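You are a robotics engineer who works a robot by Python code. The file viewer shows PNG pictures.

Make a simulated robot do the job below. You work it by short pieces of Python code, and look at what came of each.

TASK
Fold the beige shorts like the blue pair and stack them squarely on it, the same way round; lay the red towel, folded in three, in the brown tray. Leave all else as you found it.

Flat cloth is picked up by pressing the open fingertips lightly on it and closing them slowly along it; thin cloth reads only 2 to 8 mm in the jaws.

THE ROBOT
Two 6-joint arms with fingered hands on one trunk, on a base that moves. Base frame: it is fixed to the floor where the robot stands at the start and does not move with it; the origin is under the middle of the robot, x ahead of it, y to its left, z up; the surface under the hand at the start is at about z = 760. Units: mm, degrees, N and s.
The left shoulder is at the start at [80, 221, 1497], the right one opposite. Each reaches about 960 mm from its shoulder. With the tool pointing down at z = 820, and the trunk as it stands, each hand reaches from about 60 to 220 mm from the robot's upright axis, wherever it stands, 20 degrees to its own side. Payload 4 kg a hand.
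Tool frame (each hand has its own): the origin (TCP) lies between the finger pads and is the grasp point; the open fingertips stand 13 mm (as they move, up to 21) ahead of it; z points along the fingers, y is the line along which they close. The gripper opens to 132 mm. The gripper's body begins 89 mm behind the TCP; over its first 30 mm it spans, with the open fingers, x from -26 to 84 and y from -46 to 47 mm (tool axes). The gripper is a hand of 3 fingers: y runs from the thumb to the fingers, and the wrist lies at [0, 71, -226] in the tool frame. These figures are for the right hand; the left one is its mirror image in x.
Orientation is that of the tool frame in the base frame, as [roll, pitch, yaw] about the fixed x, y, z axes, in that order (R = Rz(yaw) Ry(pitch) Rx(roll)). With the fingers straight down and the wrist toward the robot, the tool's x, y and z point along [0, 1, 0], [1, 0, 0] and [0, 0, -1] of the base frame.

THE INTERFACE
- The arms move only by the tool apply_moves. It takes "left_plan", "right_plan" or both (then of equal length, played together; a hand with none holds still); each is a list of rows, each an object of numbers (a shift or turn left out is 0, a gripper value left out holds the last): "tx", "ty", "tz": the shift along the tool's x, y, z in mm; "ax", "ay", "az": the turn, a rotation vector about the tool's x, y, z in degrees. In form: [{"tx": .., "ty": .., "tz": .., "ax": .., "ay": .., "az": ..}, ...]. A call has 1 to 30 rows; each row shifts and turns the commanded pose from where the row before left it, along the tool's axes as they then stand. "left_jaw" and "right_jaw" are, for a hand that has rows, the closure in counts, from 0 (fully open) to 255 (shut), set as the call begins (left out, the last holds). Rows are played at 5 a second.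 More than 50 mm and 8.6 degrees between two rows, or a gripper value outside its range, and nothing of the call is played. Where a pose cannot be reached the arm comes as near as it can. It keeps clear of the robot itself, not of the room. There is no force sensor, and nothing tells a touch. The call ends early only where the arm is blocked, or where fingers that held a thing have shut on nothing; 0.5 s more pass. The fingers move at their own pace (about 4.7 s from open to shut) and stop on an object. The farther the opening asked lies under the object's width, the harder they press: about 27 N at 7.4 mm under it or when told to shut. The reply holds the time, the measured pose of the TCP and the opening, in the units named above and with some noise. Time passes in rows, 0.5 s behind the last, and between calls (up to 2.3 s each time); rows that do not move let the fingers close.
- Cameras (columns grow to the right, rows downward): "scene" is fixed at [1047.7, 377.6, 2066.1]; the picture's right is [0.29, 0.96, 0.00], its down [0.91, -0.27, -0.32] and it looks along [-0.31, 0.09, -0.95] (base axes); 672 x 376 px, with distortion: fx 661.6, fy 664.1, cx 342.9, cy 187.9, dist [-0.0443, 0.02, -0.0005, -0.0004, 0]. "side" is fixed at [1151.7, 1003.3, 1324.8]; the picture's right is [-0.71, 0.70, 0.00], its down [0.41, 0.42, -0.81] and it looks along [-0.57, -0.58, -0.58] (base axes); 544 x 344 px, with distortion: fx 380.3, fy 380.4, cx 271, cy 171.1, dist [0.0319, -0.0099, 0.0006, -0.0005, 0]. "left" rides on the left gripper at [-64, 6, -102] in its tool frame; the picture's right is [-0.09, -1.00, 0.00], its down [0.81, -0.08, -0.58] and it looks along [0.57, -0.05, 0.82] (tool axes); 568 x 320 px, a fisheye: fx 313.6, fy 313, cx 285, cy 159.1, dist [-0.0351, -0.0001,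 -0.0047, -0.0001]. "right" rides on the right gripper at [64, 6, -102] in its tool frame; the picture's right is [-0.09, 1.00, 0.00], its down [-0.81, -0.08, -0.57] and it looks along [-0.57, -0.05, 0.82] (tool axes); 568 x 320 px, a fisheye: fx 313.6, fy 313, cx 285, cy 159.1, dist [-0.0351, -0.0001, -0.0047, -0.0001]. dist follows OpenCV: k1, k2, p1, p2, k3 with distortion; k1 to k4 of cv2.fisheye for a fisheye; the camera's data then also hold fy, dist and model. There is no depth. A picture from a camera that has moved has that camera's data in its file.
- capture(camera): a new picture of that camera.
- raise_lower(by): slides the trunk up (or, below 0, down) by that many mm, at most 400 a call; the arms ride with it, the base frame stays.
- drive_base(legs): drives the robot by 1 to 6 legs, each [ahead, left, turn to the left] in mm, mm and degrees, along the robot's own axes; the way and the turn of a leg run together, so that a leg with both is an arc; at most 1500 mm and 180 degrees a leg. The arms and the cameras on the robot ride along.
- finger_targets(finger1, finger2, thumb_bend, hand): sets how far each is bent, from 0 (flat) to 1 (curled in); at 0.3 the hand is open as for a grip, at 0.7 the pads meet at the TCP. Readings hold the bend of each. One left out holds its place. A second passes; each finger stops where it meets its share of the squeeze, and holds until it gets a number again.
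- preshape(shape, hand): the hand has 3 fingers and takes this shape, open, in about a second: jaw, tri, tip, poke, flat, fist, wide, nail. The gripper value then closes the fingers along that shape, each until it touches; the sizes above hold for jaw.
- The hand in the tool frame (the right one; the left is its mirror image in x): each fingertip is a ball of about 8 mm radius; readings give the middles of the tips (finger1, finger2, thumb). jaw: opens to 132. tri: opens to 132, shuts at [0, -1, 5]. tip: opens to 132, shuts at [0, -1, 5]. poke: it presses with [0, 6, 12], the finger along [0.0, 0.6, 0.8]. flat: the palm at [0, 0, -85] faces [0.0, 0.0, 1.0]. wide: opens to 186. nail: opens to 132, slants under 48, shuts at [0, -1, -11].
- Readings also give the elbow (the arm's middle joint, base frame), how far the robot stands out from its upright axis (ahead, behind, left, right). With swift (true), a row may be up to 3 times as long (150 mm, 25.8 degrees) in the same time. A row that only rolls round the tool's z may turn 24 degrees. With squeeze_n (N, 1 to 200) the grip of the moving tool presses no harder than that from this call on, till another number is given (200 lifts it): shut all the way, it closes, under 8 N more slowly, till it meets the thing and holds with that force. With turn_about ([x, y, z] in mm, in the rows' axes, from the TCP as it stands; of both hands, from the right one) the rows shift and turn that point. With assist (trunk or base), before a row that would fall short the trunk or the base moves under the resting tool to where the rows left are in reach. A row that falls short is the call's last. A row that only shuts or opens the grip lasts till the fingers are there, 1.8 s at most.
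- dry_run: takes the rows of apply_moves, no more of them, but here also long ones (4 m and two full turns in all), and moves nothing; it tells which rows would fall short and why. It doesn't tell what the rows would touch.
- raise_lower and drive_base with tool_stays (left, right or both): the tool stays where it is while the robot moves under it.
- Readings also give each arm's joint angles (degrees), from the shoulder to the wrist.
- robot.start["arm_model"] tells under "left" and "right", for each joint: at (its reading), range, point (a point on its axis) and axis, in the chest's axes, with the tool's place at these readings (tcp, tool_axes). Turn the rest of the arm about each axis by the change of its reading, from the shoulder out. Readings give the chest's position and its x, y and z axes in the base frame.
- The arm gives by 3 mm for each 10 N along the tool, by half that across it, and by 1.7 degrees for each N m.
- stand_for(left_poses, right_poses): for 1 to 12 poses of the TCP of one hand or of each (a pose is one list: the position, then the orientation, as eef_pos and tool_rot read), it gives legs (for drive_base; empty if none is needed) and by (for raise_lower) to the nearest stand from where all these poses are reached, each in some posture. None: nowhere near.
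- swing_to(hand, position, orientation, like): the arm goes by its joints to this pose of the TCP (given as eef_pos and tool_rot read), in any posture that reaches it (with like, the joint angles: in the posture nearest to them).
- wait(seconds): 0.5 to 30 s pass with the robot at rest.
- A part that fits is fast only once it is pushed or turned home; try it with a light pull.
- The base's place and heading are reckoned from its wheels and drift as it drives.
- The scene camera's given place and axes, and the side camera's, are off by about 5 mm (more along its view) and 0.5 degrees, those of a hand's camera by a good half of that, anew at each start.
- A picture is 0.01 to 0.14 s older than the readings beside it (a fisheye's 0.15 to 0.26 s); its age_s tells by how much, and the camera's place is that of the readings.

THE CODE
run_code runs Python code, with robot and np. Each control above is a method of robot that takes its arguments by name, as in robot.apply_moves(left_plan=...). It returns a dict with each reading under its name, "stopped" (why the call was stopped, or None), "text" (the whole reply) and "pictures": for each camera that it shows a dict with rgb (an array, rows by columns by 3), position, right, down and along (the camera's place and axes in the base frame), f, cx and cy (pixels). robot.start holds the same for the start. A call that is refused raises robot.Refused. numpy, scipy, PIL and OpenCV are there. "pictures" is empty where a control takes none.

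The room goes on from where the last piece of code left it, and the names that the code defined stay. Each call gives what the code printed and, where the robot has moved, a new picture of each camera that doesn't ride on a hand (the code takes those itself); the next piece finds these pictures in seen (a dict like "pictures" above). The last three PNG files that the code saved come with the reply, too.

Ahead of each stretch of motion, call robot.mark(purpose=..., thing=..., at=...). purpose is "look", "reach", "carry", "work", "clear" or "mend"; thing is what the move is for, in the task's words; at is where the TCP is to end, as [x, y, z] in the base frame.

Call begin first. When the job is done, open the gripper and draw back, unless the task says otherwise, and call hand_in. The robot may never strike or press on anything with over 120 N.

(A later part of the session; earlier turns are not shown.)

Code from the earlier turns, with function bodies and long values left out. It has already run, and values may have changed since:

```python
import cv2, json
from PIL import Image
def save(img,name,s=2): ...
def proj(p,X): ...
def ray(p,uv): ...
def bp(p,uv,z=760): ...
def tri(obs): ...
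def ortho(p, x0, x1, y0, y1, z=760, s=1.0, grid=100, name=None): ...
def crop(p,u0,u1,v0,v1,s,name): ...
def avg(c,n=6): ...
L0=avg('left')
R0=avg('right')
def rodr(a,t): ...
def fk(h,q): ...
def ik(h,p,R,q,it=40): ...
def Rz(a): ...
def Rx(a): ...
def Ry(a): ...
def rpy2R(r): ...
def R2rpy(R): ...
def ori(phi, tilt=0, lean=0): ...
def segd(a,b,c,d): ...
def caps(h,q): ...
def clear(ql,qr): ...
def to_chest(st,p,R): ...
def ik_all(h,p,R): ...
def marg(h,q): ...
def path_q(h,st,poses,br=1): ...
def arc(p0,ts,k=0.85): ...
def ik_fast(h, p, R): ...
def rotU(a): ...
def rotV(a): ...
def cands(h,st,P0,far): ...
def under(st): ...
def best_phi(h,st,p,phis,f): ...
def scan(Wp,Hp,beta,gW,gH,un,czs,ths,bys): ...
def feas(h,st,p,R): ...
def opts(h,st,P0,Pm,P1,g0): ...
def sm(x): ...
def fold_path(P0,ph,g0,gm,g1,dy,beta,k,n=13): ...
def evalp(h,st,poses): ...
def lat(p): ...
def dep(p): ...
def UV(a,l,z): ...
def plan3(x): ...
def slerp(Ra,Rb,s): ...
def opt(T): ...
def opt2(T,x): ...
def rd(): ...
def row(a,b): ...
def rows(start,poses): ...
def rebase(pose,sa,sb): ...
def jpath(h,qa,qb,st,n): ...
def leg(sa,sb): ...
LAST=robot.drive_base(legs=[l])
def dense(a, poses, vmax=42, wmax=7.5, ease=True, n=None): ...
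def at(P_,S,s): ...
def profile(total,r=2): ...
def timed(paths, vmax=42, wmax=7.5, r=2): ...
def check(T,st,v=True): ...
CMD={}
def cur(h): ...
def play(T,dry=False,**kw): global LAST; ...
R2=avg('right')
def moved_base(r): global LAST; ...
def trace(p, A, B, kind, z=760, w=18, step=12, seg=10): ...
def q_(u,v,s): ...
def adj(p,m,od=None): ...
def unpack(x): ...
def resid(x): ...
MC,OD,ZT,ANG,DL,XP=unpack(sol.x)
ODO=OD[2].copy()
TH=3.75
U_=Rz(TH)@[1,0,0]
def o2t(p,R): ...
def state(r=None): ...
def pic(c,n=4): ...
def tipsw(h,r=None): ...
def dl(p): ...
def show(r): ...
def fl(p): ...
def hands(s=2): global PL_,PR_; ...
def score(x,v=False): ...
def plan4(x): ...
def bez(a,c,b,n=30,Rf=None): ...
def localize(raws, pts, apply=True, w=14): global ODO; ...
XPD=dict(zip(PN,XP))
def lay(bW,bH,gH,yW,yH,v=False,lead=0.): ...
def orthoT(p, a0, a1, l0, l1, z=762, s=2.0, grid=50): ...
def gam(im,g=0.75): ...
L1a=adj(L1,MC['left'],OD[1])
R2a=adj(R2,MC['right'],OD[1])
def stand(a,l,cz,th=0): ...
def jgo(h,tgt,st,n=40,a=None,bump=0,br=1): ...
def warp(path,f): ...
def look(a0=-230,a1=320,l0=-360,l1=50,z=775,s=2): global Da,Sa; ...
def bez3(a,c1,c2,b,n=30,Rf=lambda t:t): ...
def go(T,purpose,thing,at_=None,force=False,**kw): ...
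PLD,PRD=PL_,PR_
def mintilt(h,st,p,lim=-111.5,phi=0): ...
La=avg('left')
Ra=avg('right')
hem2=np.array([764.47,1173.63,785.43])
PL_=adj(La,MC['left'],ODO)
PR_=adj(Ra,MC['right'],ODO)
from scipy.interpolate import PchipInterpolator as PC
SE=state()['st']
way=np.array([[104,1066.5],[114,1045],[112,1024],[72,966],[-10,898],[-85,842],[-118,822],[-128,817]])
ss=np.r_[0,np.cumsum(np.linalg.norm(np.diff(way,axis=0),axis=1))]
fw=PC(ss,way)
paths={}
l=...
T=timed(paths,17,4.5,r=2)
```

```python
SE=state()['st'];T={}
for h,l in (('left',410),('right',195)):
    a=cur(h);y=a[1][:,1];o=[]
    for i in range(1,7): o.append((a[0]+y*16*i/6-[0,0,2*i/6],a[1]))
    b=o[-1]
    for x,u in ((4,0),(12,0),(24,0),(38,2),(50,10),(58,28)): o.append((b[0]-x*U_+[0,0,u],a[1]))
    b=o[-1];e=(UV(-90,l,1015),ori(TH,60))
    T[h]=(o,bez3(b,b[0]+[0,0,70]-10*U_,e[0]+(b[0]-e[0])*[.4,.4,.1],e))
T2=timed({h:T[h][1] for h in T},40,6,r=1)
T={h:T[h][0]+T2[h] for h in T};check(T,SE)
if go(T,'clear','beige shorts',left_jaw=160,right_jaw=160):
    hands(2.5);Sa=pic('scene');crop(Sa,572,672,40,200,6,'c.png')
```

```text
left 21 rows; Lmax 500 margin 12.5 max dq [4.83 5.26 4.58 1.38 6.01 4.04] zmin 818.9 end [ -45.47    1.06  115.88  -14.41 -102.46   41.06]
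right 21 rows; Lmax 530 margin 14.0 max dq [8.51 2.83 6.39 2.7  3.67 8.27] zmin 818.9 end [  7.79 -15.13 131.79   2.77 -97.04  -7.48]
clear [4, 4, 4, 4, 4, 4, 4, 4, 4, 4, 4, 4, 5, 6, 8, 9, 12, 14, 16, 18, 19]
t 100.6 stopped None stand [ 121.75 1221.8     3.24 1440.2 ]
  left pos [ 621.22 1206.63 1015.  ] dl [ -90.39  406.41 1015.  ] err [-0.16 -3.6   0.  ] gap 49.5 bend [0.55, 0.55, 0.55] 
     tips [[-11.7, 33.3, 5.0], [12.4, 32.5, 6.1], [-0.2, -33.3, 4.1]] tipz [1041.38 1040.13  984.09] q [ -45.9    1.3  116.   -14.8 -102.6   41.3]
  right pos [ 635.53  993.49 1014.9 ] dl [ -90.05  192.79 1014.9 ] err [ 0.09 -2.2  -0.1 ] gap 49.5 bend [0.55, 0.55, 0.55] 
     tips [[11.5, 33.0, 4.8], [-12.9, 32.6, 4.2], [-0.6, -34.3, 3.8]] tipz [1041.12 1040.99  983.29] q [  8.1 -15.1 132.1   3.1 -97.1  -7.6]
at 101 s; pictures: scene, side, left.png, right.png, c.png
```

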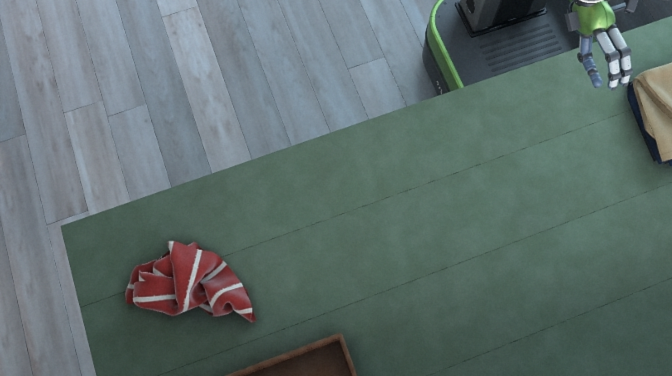

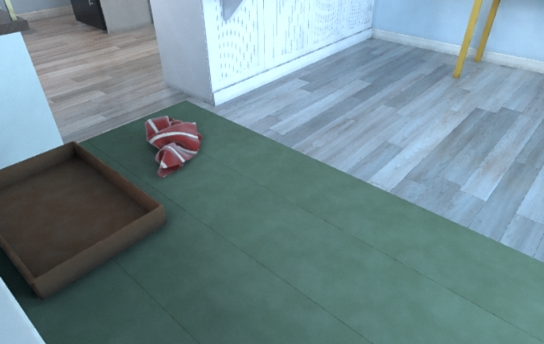

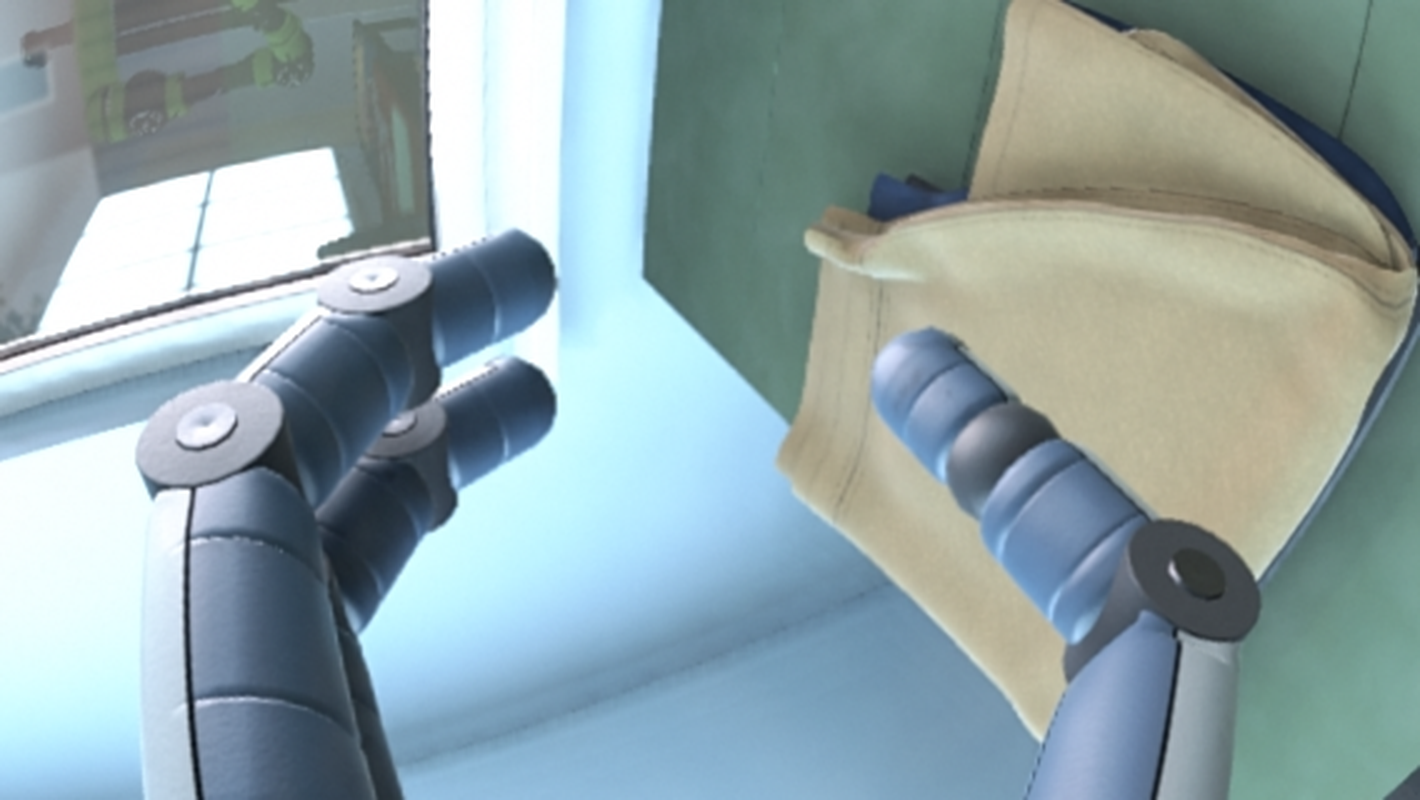

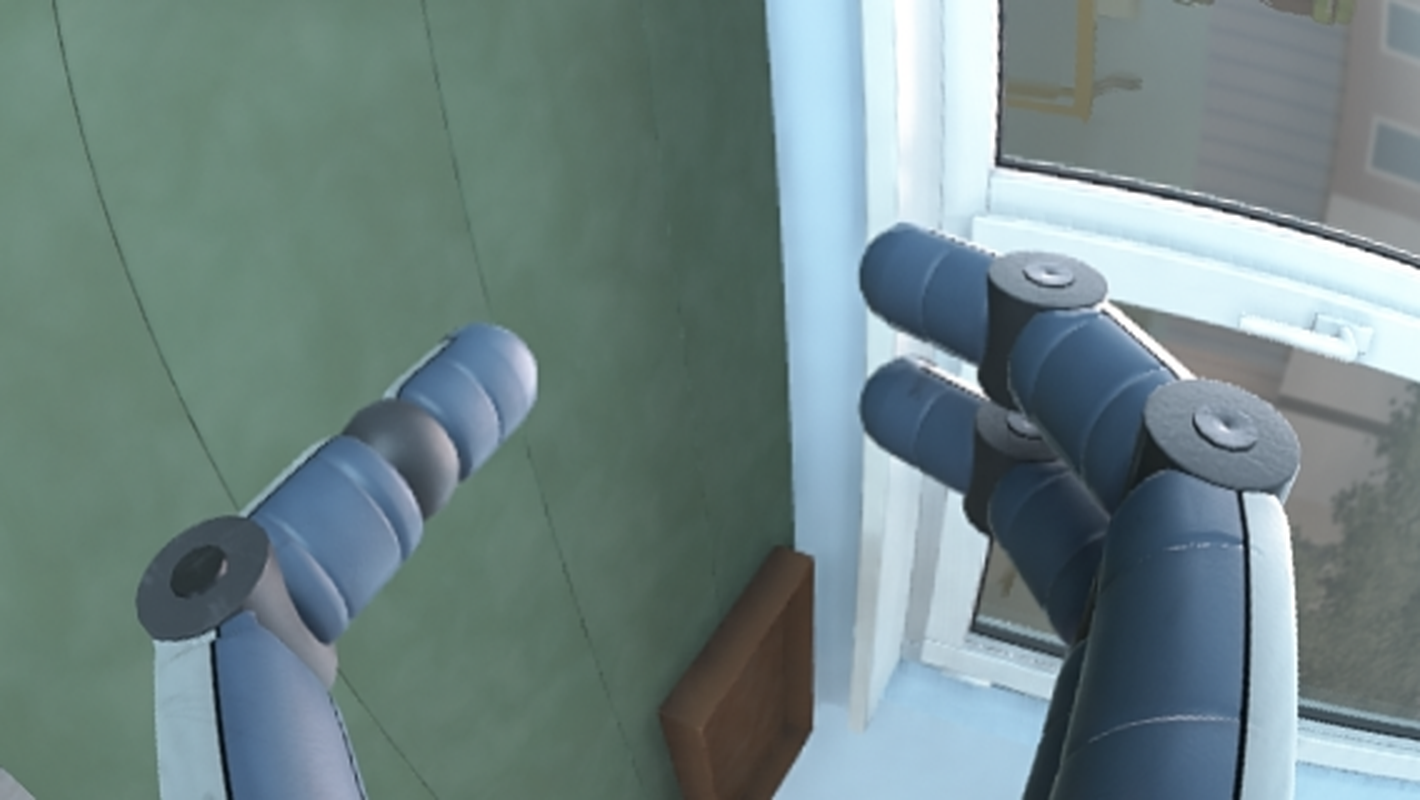

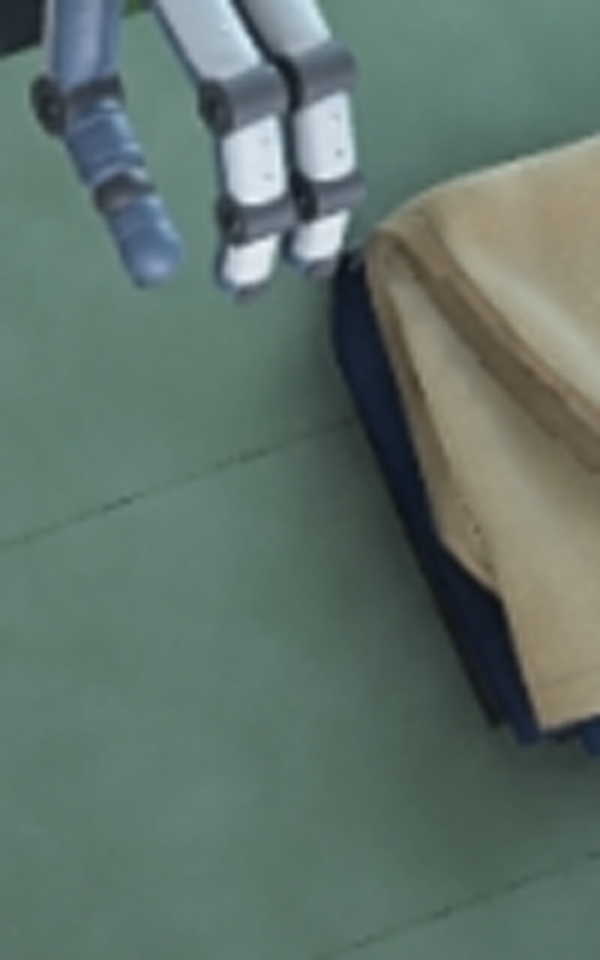

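```python
PLF=PL_
a=orthoT(PL_,-200,200,300,740,815,2);b=orthoT(L1a,-200,200,300,740,790,2)
Image.fromarray(np.hstack([a,b])).save('o1.png')
crop(PL_,300,420,50,220,6,'c.png')
print('table corner',dl(bp(PL_,q_(644,275,2.5),762)),'blue waist corner',dl(bp(PL_,q_(878,175,2.5),790)))
```

```text
table corner [434.4  681.72 762.  ] blue waist corner [116.35 464.3  790.  ]
at 101 s; pictures: o1.png, c.png
```

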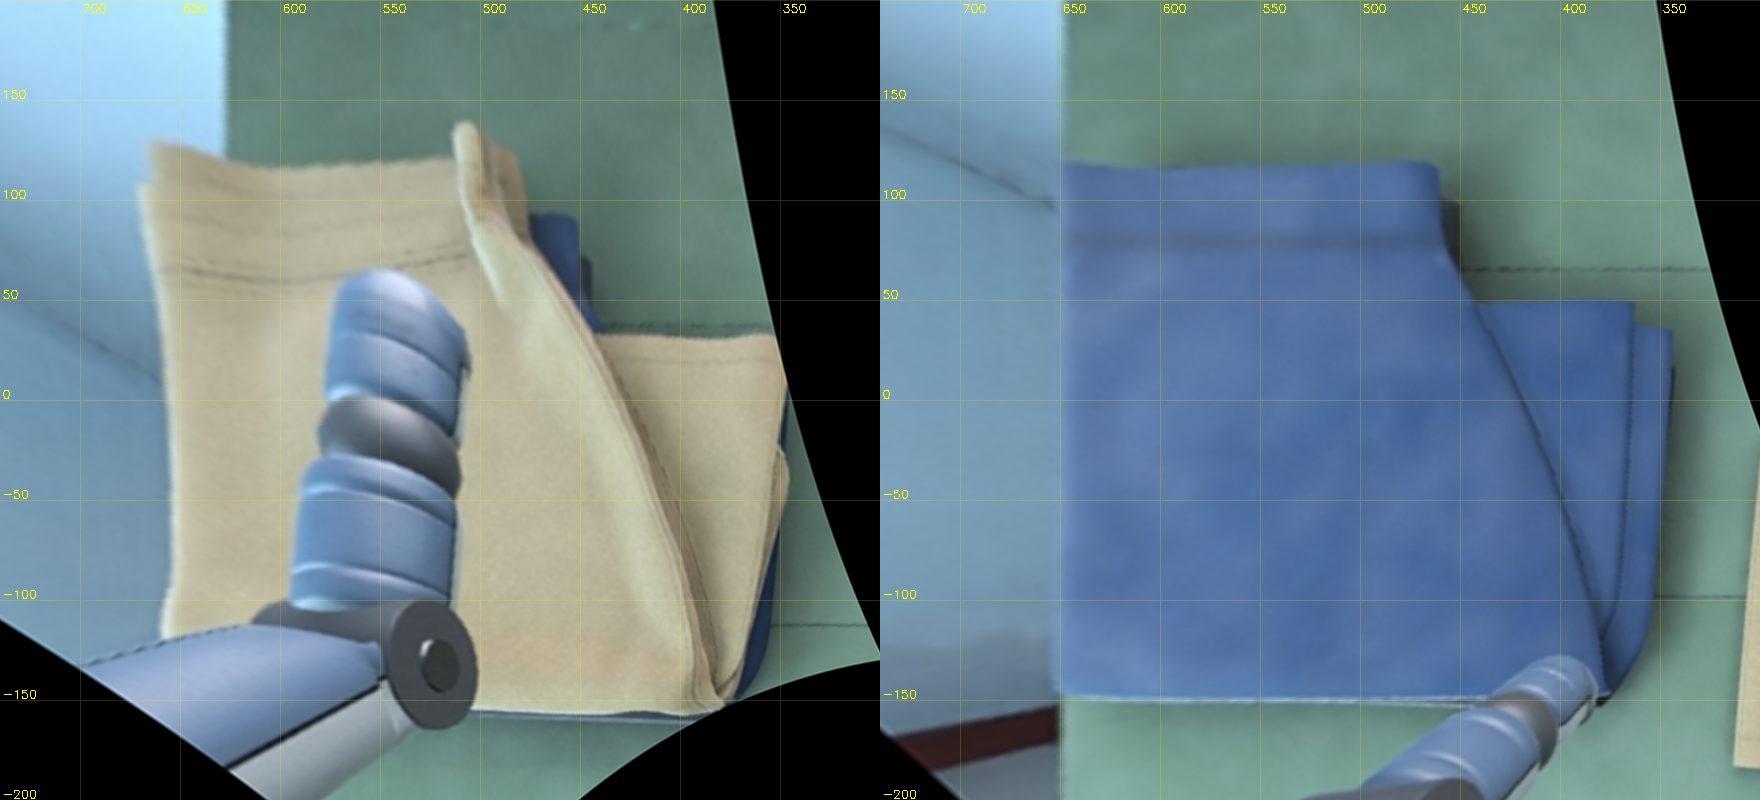

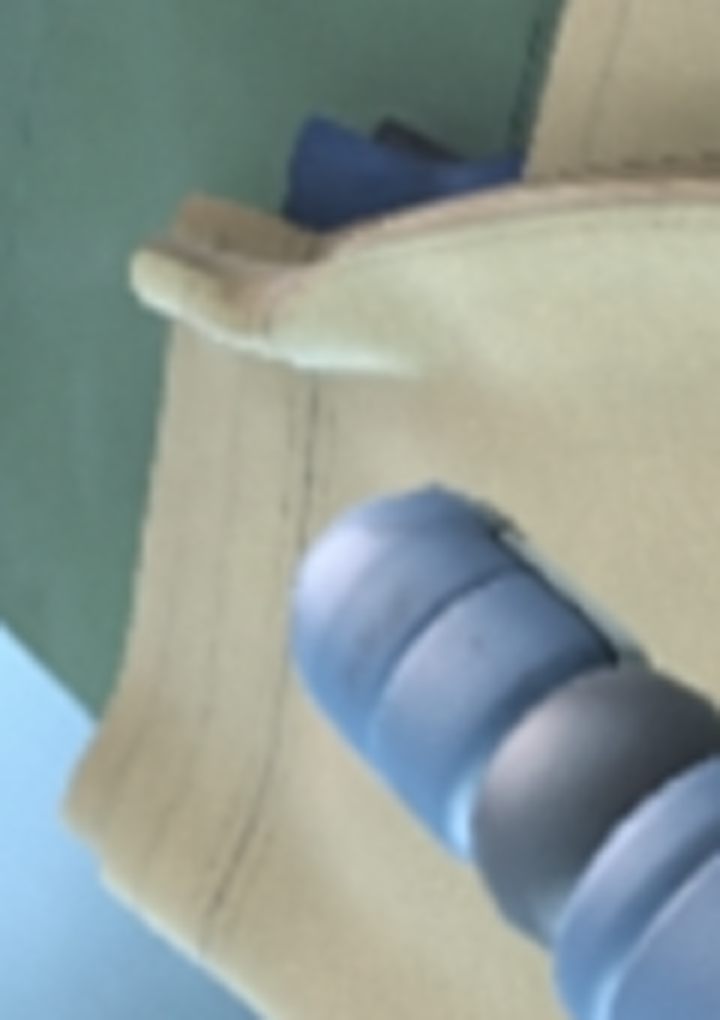

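```python
St=pic('scene',12);Dt=pic('side',12)
def cr(p,u0,u1,v0,v1,s):
    return cv2.resize(np.asarray(p['rgb'])[v0:v1,u0:u1],None,fx=s,fy=s,interpolation=cv2.INTER_LANCZOS4)
Image.fromarray(gam(cr(St,115,265,230,335,10),0.7)).save('c.png')
Image.fromarray(gam(cr(R2,135,300,0,130,8),0.8)).save('d.png')
a=cr(R0,360,520,0,105,6);b=cr(L0,280,530,0,105,6);c=cr(Dt,135,215,108,183,8)
W=max(a.shape[1]+c.shape[1],b.shape[1]);im=np.zeros((1260,W,3),np.uint8);im[:630,:a.shape[1]]=a;im[:600,a.shape[1]:a.shape[1]+c.shape[1]]=c;im[630:,:b.shape[1]]=b
Image.fromarray(im).save('e.png')
```

```text
at 101 s; pictures: c.png, d.png, e.png
```

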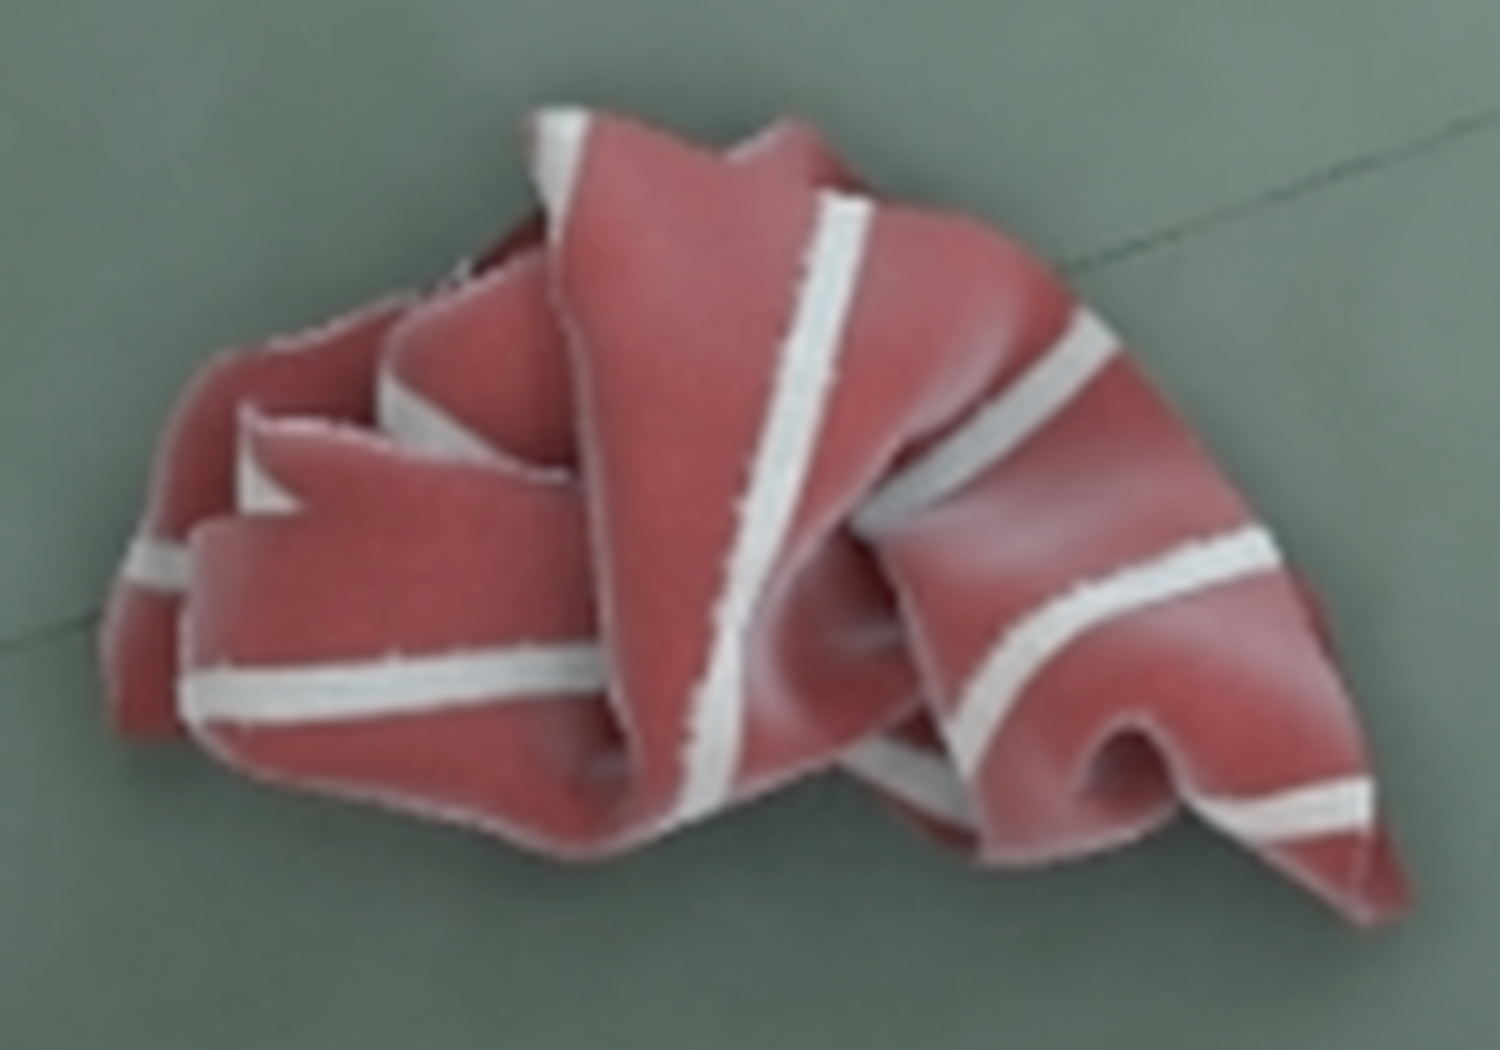

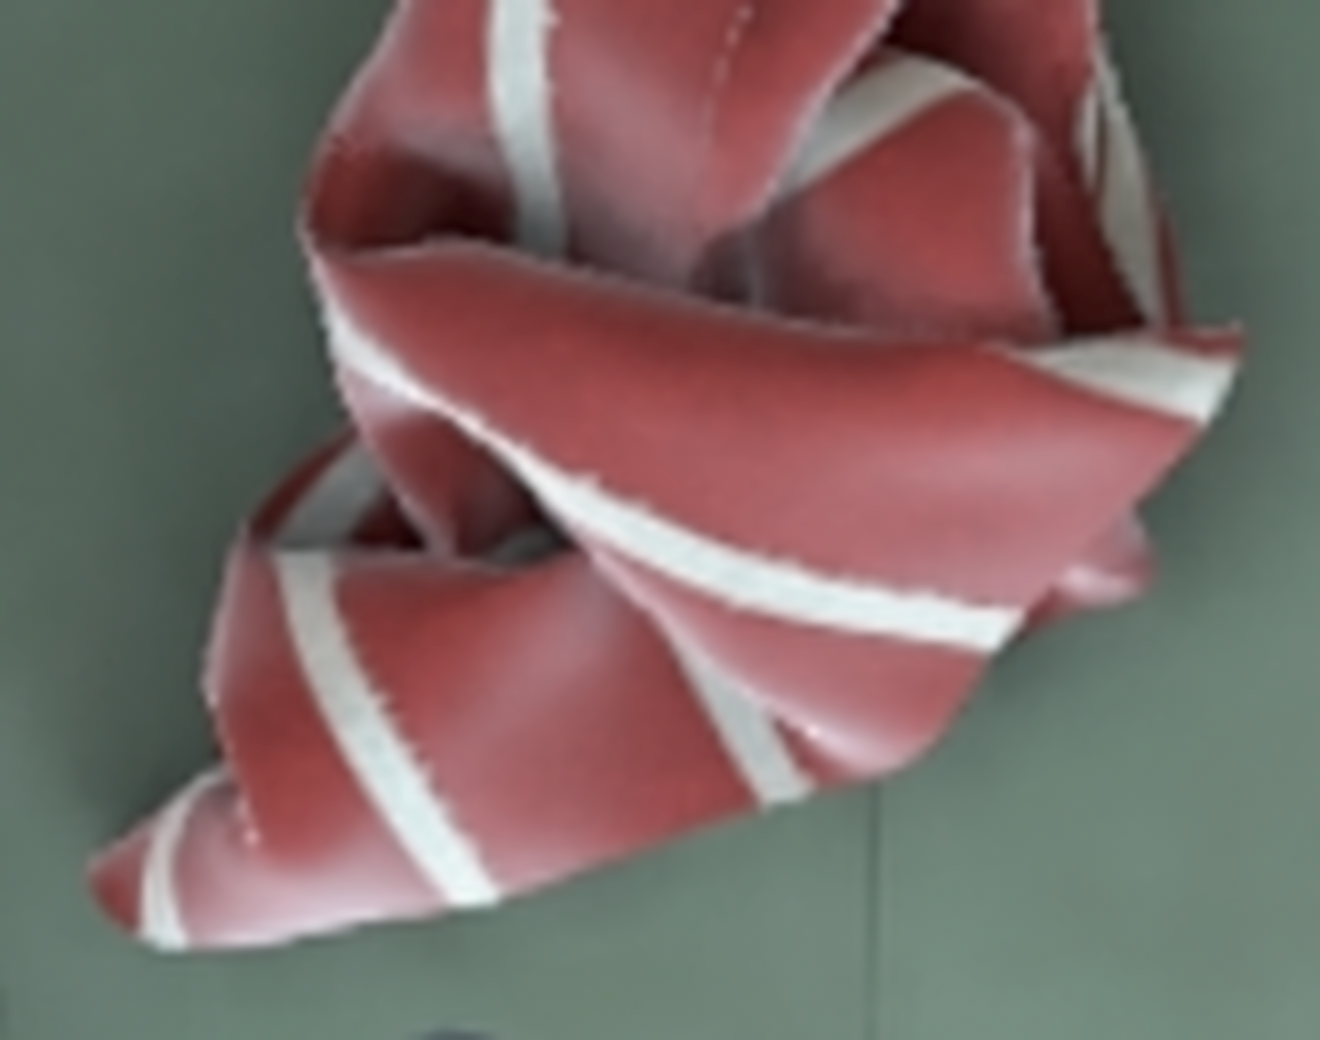

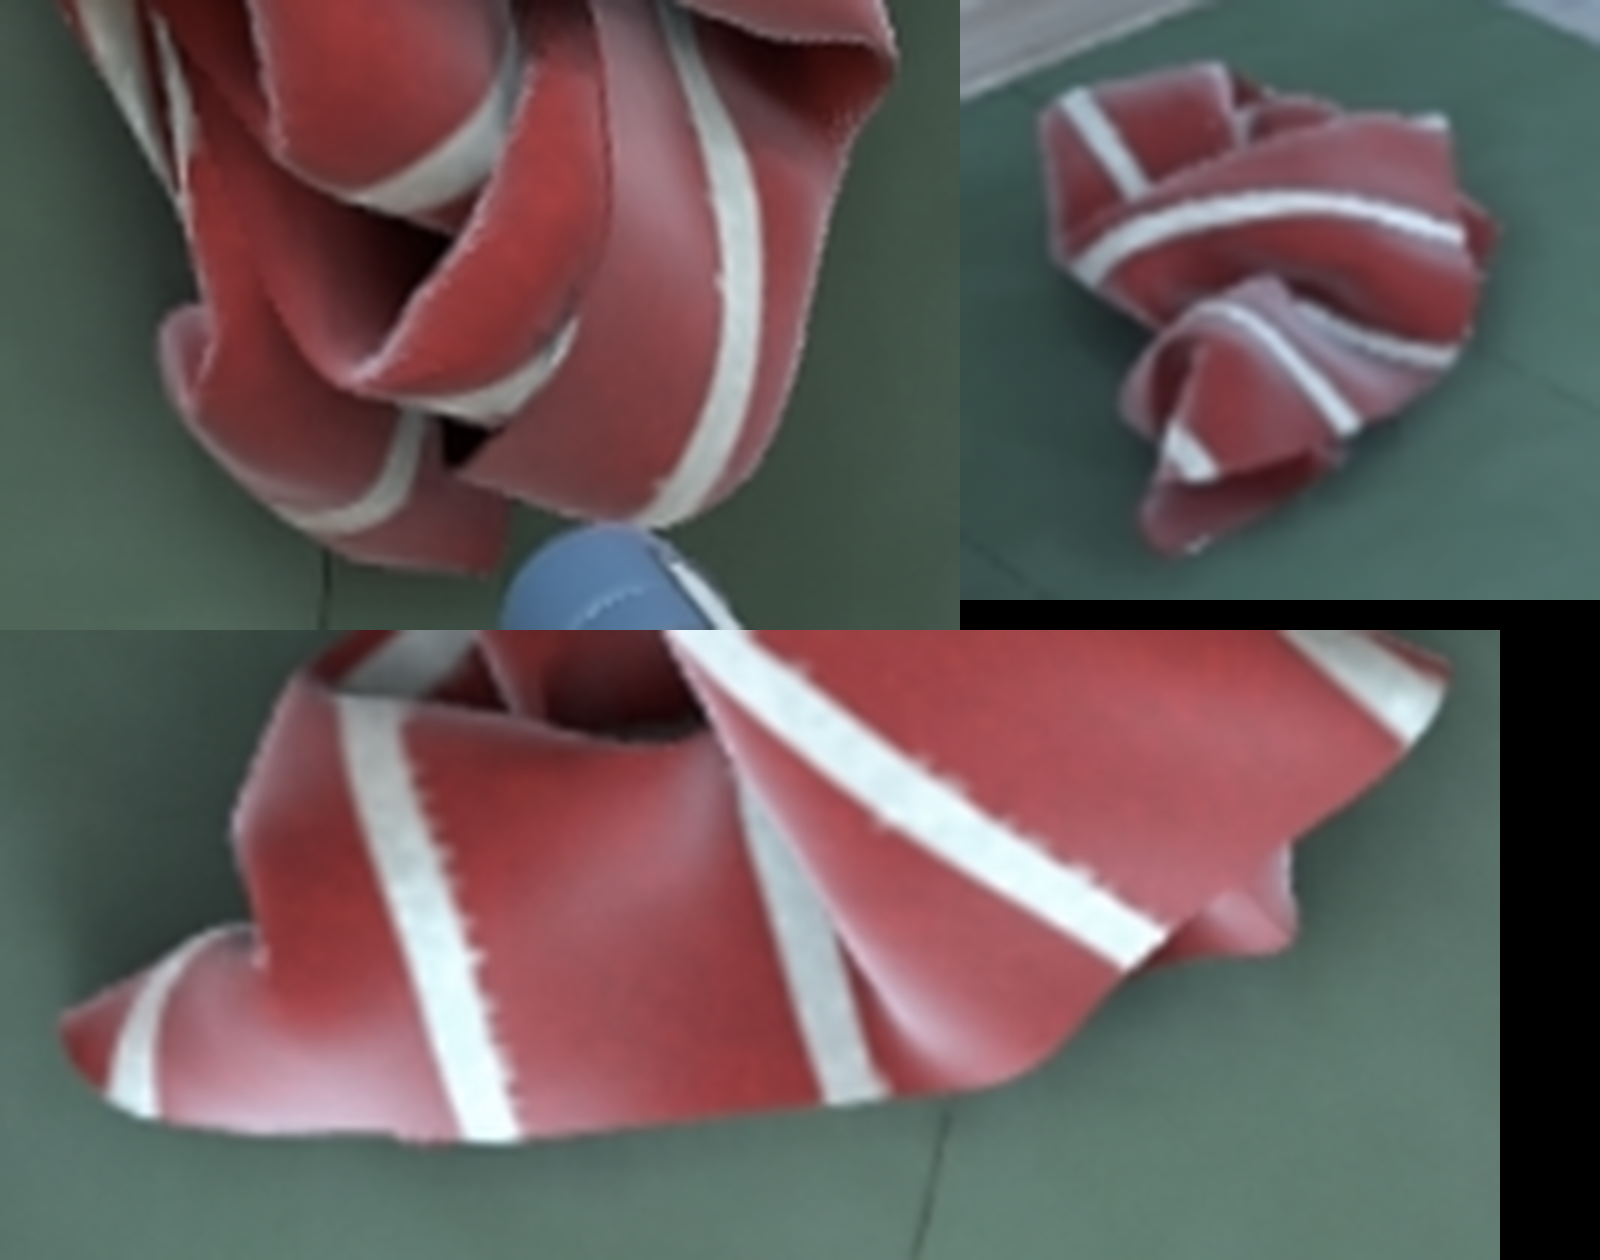

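```python
L0a=adj(L0,MC['left']);R0a=adj(R0,MC['right'])
def tw(sc=None,r2=None,l0=None,sd=None,r0=None):
    ob=[]
    if sc: ob.append((St,q_(*sc,10)+[115,230]))
    if r2: ob.append((R2a,q_(*r2,8)+[135,0]))
    if l0: ob.append((L0a,q_(l0[0],l0[1]-630,6)+[280,0]))
    if sd: ob.append((Dt,q_(sd[0]-960,sd[1],8)+[135,108]))
    if r0: ob.append((R0a,q_(*r0,6)+[360,0]))
    X,e=tri(ob);return dl(X),e
print('A',tw((528,112),(1242,327),(1450,668),(1445,117)))
print('s1',tw((565,110),(1220,395),(1425,718)))
print('s1 far',tw((556,240),(1000,348)))
print('s2',tw((848,197),(1005,632),(1147,952),(1462,235)))
print('s3',tw((1102,328),(785,800),(855,1100),(1452,355)))
print('s4',tw((1268,547),(472,902),(490,1140),(1355,425)))
print('s5',tw((1372,800),(165,945),(135,1110),(1203,475)))
print('under',tw((797,120),(1150,585),(1295,940),(1500,222)))
print('C',tw((112,738),r0=(495,572)))
print('ridge far',tw((600,855),(305,235),sd=(1062,265),r0=(895,60)))
print('right stripe',tw((185,700),sd=(1072,95),r0=(655,520)))
SF=stand(-600,-470,1440)
robot.mark(purpose='reach',thing='red towel',at=fl(UV(-150,-655,805)))
l=leg(state()['st'],SF);print(l)
moved_base(robot.drive_base(legs=[l]))
La=avg('left');Ra=avg('right')
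save(La['rgb'],'left.png',2);save(Ra['rgb'],'right.png',2.5)
```

```text
A (array([-158.3 , -662.54,  797.35]), [0.6, 2.1, 1.0, 1.6])
s1 (array([-154.85, -654.05,  800.04]), [0.6, 0.2, 0.7])
s1 far (array([-124.14, -661.85,  814.85]), [1.4, 1.4])
s2 (array([-122.98, -608.38,  785.23]), [0.3, 0.6, 1.2, 0.9])
s3 (array([ -84.5 , -570.07,  769.63]), [0.5, 0.5, 0.8, 0.5])
s4 (array([ -29.02, -550.99,  777.43]), [1.0, 0.6, 1.1, 0.5])
s5 (array([  28.13, -546.66,  789.67]), [0.4, 0.7, 1.3, 1.4])
under (array([-145.24, -615.48,  777.58]), [1.3, 0.9, 1.0, 1.1])
C (array([ -71.81, -776.47,  774.07]), [0.9, 0.9])
ridge far (array([ -10.57, -680.69,  797.72]), [7.7, 4.6, 2.4, 3.1])
right stripe (array([ -63.84, -750.96,  813.6 ]), [1.3, 0.5, 1.5])
[-8.1, -924.3, 0.51]
t 105.8 stopped None stand [ 175.68  303.22    3.74 1440.2 ]
  left pos [ 673.1   298.15 1015.  ] dl [ -98.04 -503.52 1015.  ] err [-0.12 -3.6   0.01] gap 49.5 bend [0.55, 0.55, 0.55] 
     tips [[-11.7, 33.3, 5.0], [12.4, 32.5, 6.1], [-0.2, -33.3, 4.1]] tipz [1041.4  1040.11  984.09] q [ -45.9    1.2  116.1  -14.8 -102.6   41.2]
  right pos [ 689.91   85.02 1014.7 ] dl [ -95.2  -717.29 1014.7 ] err [ 0.12 -2.2  -0.1 ] gap 49.5 bend [0.55, 0.55, 0.55] 
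     tips [[11.5, 33.0, 4.8], [-12.9, 32.6, 4.2], [-0.6, -34.3, 3.8]] tipz [1040.92 1040.79  983.09] q [  8.  -15.2 132.1   3.1 -97.   -7.5]
at 106 s; pictures: scene, side, left.png, right.png
```

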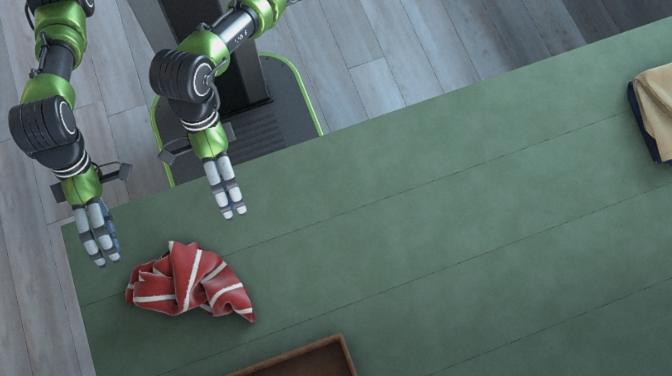

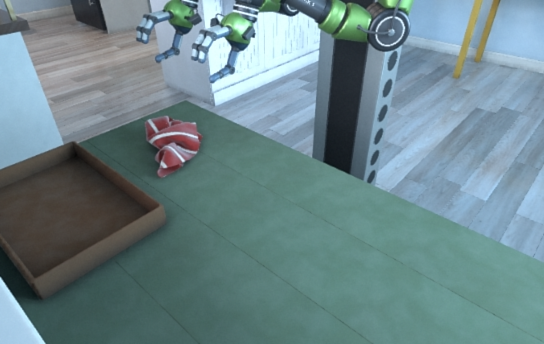

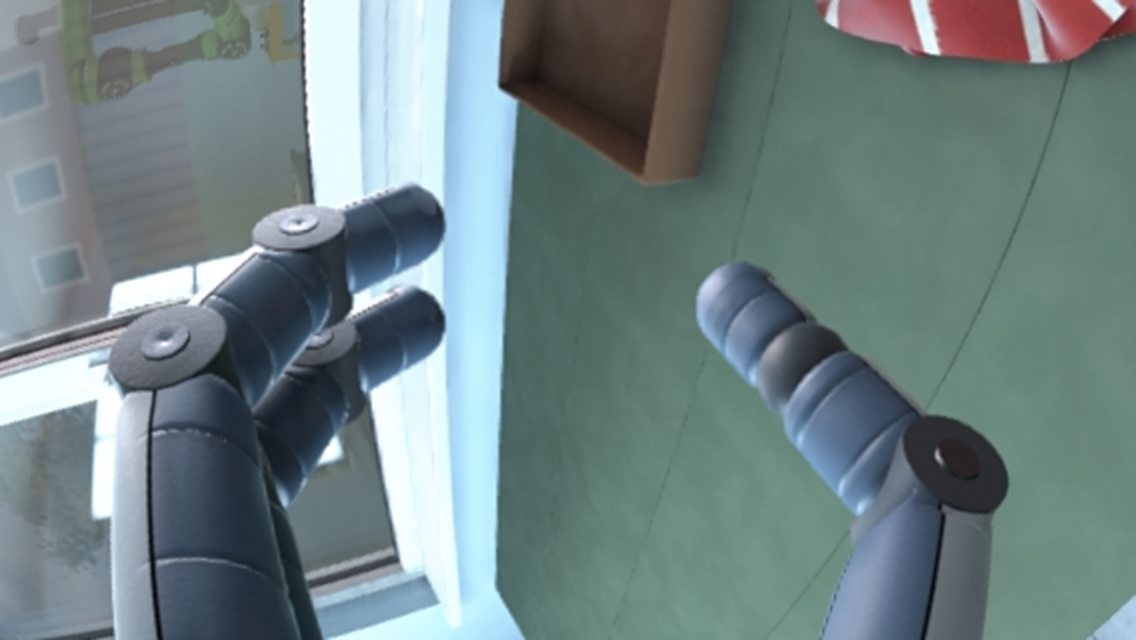

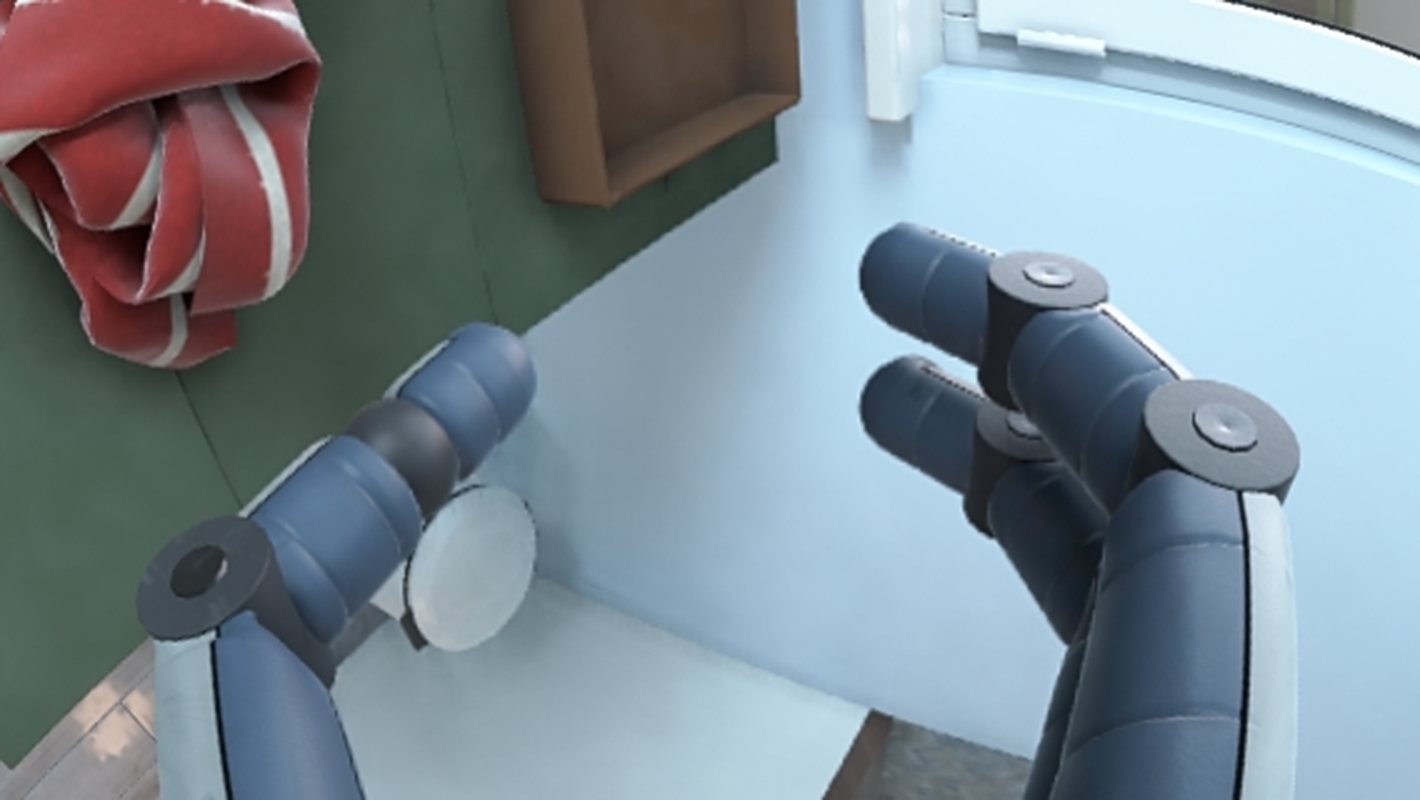

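```python
localize([('left',La),('right',Ra)],[(0,q_(645,184,2),XPD['TR']),(1,q_(237,347,2.5),UV(-71.8,-776.5,774)),(0,q_(932,54,2),UV(-29,-551,777.4)),(1,q_(608,207,2.5),UV(135.7,-798,811))])
show(LAST);hands();PRG=PR_;PLG=PL_
p,R=state()['left']
def intool(uv,x):
    o=R.T@(PL_['position']-p);d=R.T@ray(PL_,q_(*uv,2))[0];return o+d*(x-o[0])/d[0]
print('open50 thumb disc',intool((955,458),-9),'mid',intool((800,365),-5),'finger discs',intool((165,342),-21),intool((298,225),-21))
print('shut thumb disc',intool((885,435),-9),'mid',intool((700,358),-5),'finger discs',intool((253,328),-21),intool((412,225),-21))
print('disc edge',intool((1007,480),-9),intool((903,440),-9))
for nm,ob in (('sill R bottom',[(PR_,q_(868,122,2.5)),(PRD,q_(768,500,2))]),('sill R top',[(PR_,q_(908,122,2.5)),(PRD,q_(783,507,2))]),('tray far right',[(PR_,q_(801,100,2.5)),(PRD,q_(723,487,2))]),('tray far left',[(PL_,q_(498,88,2)),(PRD,q_(745,186,2))]),('table far right',[(PR_,q_(777,162,2.5)),(PRD,q_(723,487,2))])):
    X,e=tri(ob);print(nm,dl(X),e)
Image.fromarray(np.hstack([orthoT(PL_,100,450,-620,-370,811,2),orthoT(PR_,100,450,-850,-620,811,2),orthoT(Dt,100,450,-850,-370,811,2)])).save('o1.png')
```

```text
odo [-2.24  0.07  0.24] -> [-4.23 -3.74  0.52] n [(0, 1, 26), (0, 2, 47), (0, 3, 8), (1, 1, 5), (1, 2, 13)] rms 0.7700805746074829 pt res [-1.14 -0.66  0.39 -1.83 -0.7  -1.66  0.89 -0.56]
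t 105.8 stopped None stand [ 176.31  299.95    4.02 1440.2 ]
  left pos [ 673.76  297.28 1015.  ] dl [ -97.44 -504.42 1015.  ] err [-0.1  -3.61  0.01] gap 49.5 bend [0.55, 0.55, 0.55] 
     tips [[-11.7, 33.3, 5.0], [12.4, 32.5, 6.1], [-0.2, -33.3, 4.1]] tipz [1041.4  1040.11  984.09] q [ -45.9    1.2  116.1  -14.8 -102.6   41.2]
  right pos [ 691.6    84.24 1014.7 ] dl [ -93.57 -718.18 1014.7 ] err [ 0.13 -2.2  -0.1 ] gap 49.5 bend [0.55, 0.55, 0.55] 
     tips [[11.5, 33.0, 4.8], [-12.9, 32.6, 4.2], [-0.6, -34.3, 3.8]] tipz [1040.92 1040.79  983.09] q [  8.  -15.2 132.1   3.1 -97.   -7.5]
open50 thumb disc [ -9.   -55.27 -49.42] mid [ -5.   -37.14 -23.99] finger discs [-21.    52.6  -50.21] [-21.    45.61 -19.05]
shut thumb disc [ -9.   -43.9  -44.45] mid [ -5.   -19.36 -23.88] finger discs [-21.    41.46 -45.72] [-21.    27.26 -17.09]
disc edge [ -9.   -64.01 -54.51] [ -9.   -46.8  -45.49]
sill R bottom [ 428.15 -819.93  855.46] [2.6, 2.6]
sill R top [ 428.8  -816.47  884.05] [3.2, 3.2]
tray far right [ 395.49 -797.56  807.51] [0.2, 0.2]
tray far left [ 385.86 -399.78  809.62] [1.8, 1.8]
table far right [ 444.07 -869.66  769.24] [10.0, 10.0]
at 106 s; pictures: left.png, right.png, o1.png
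```

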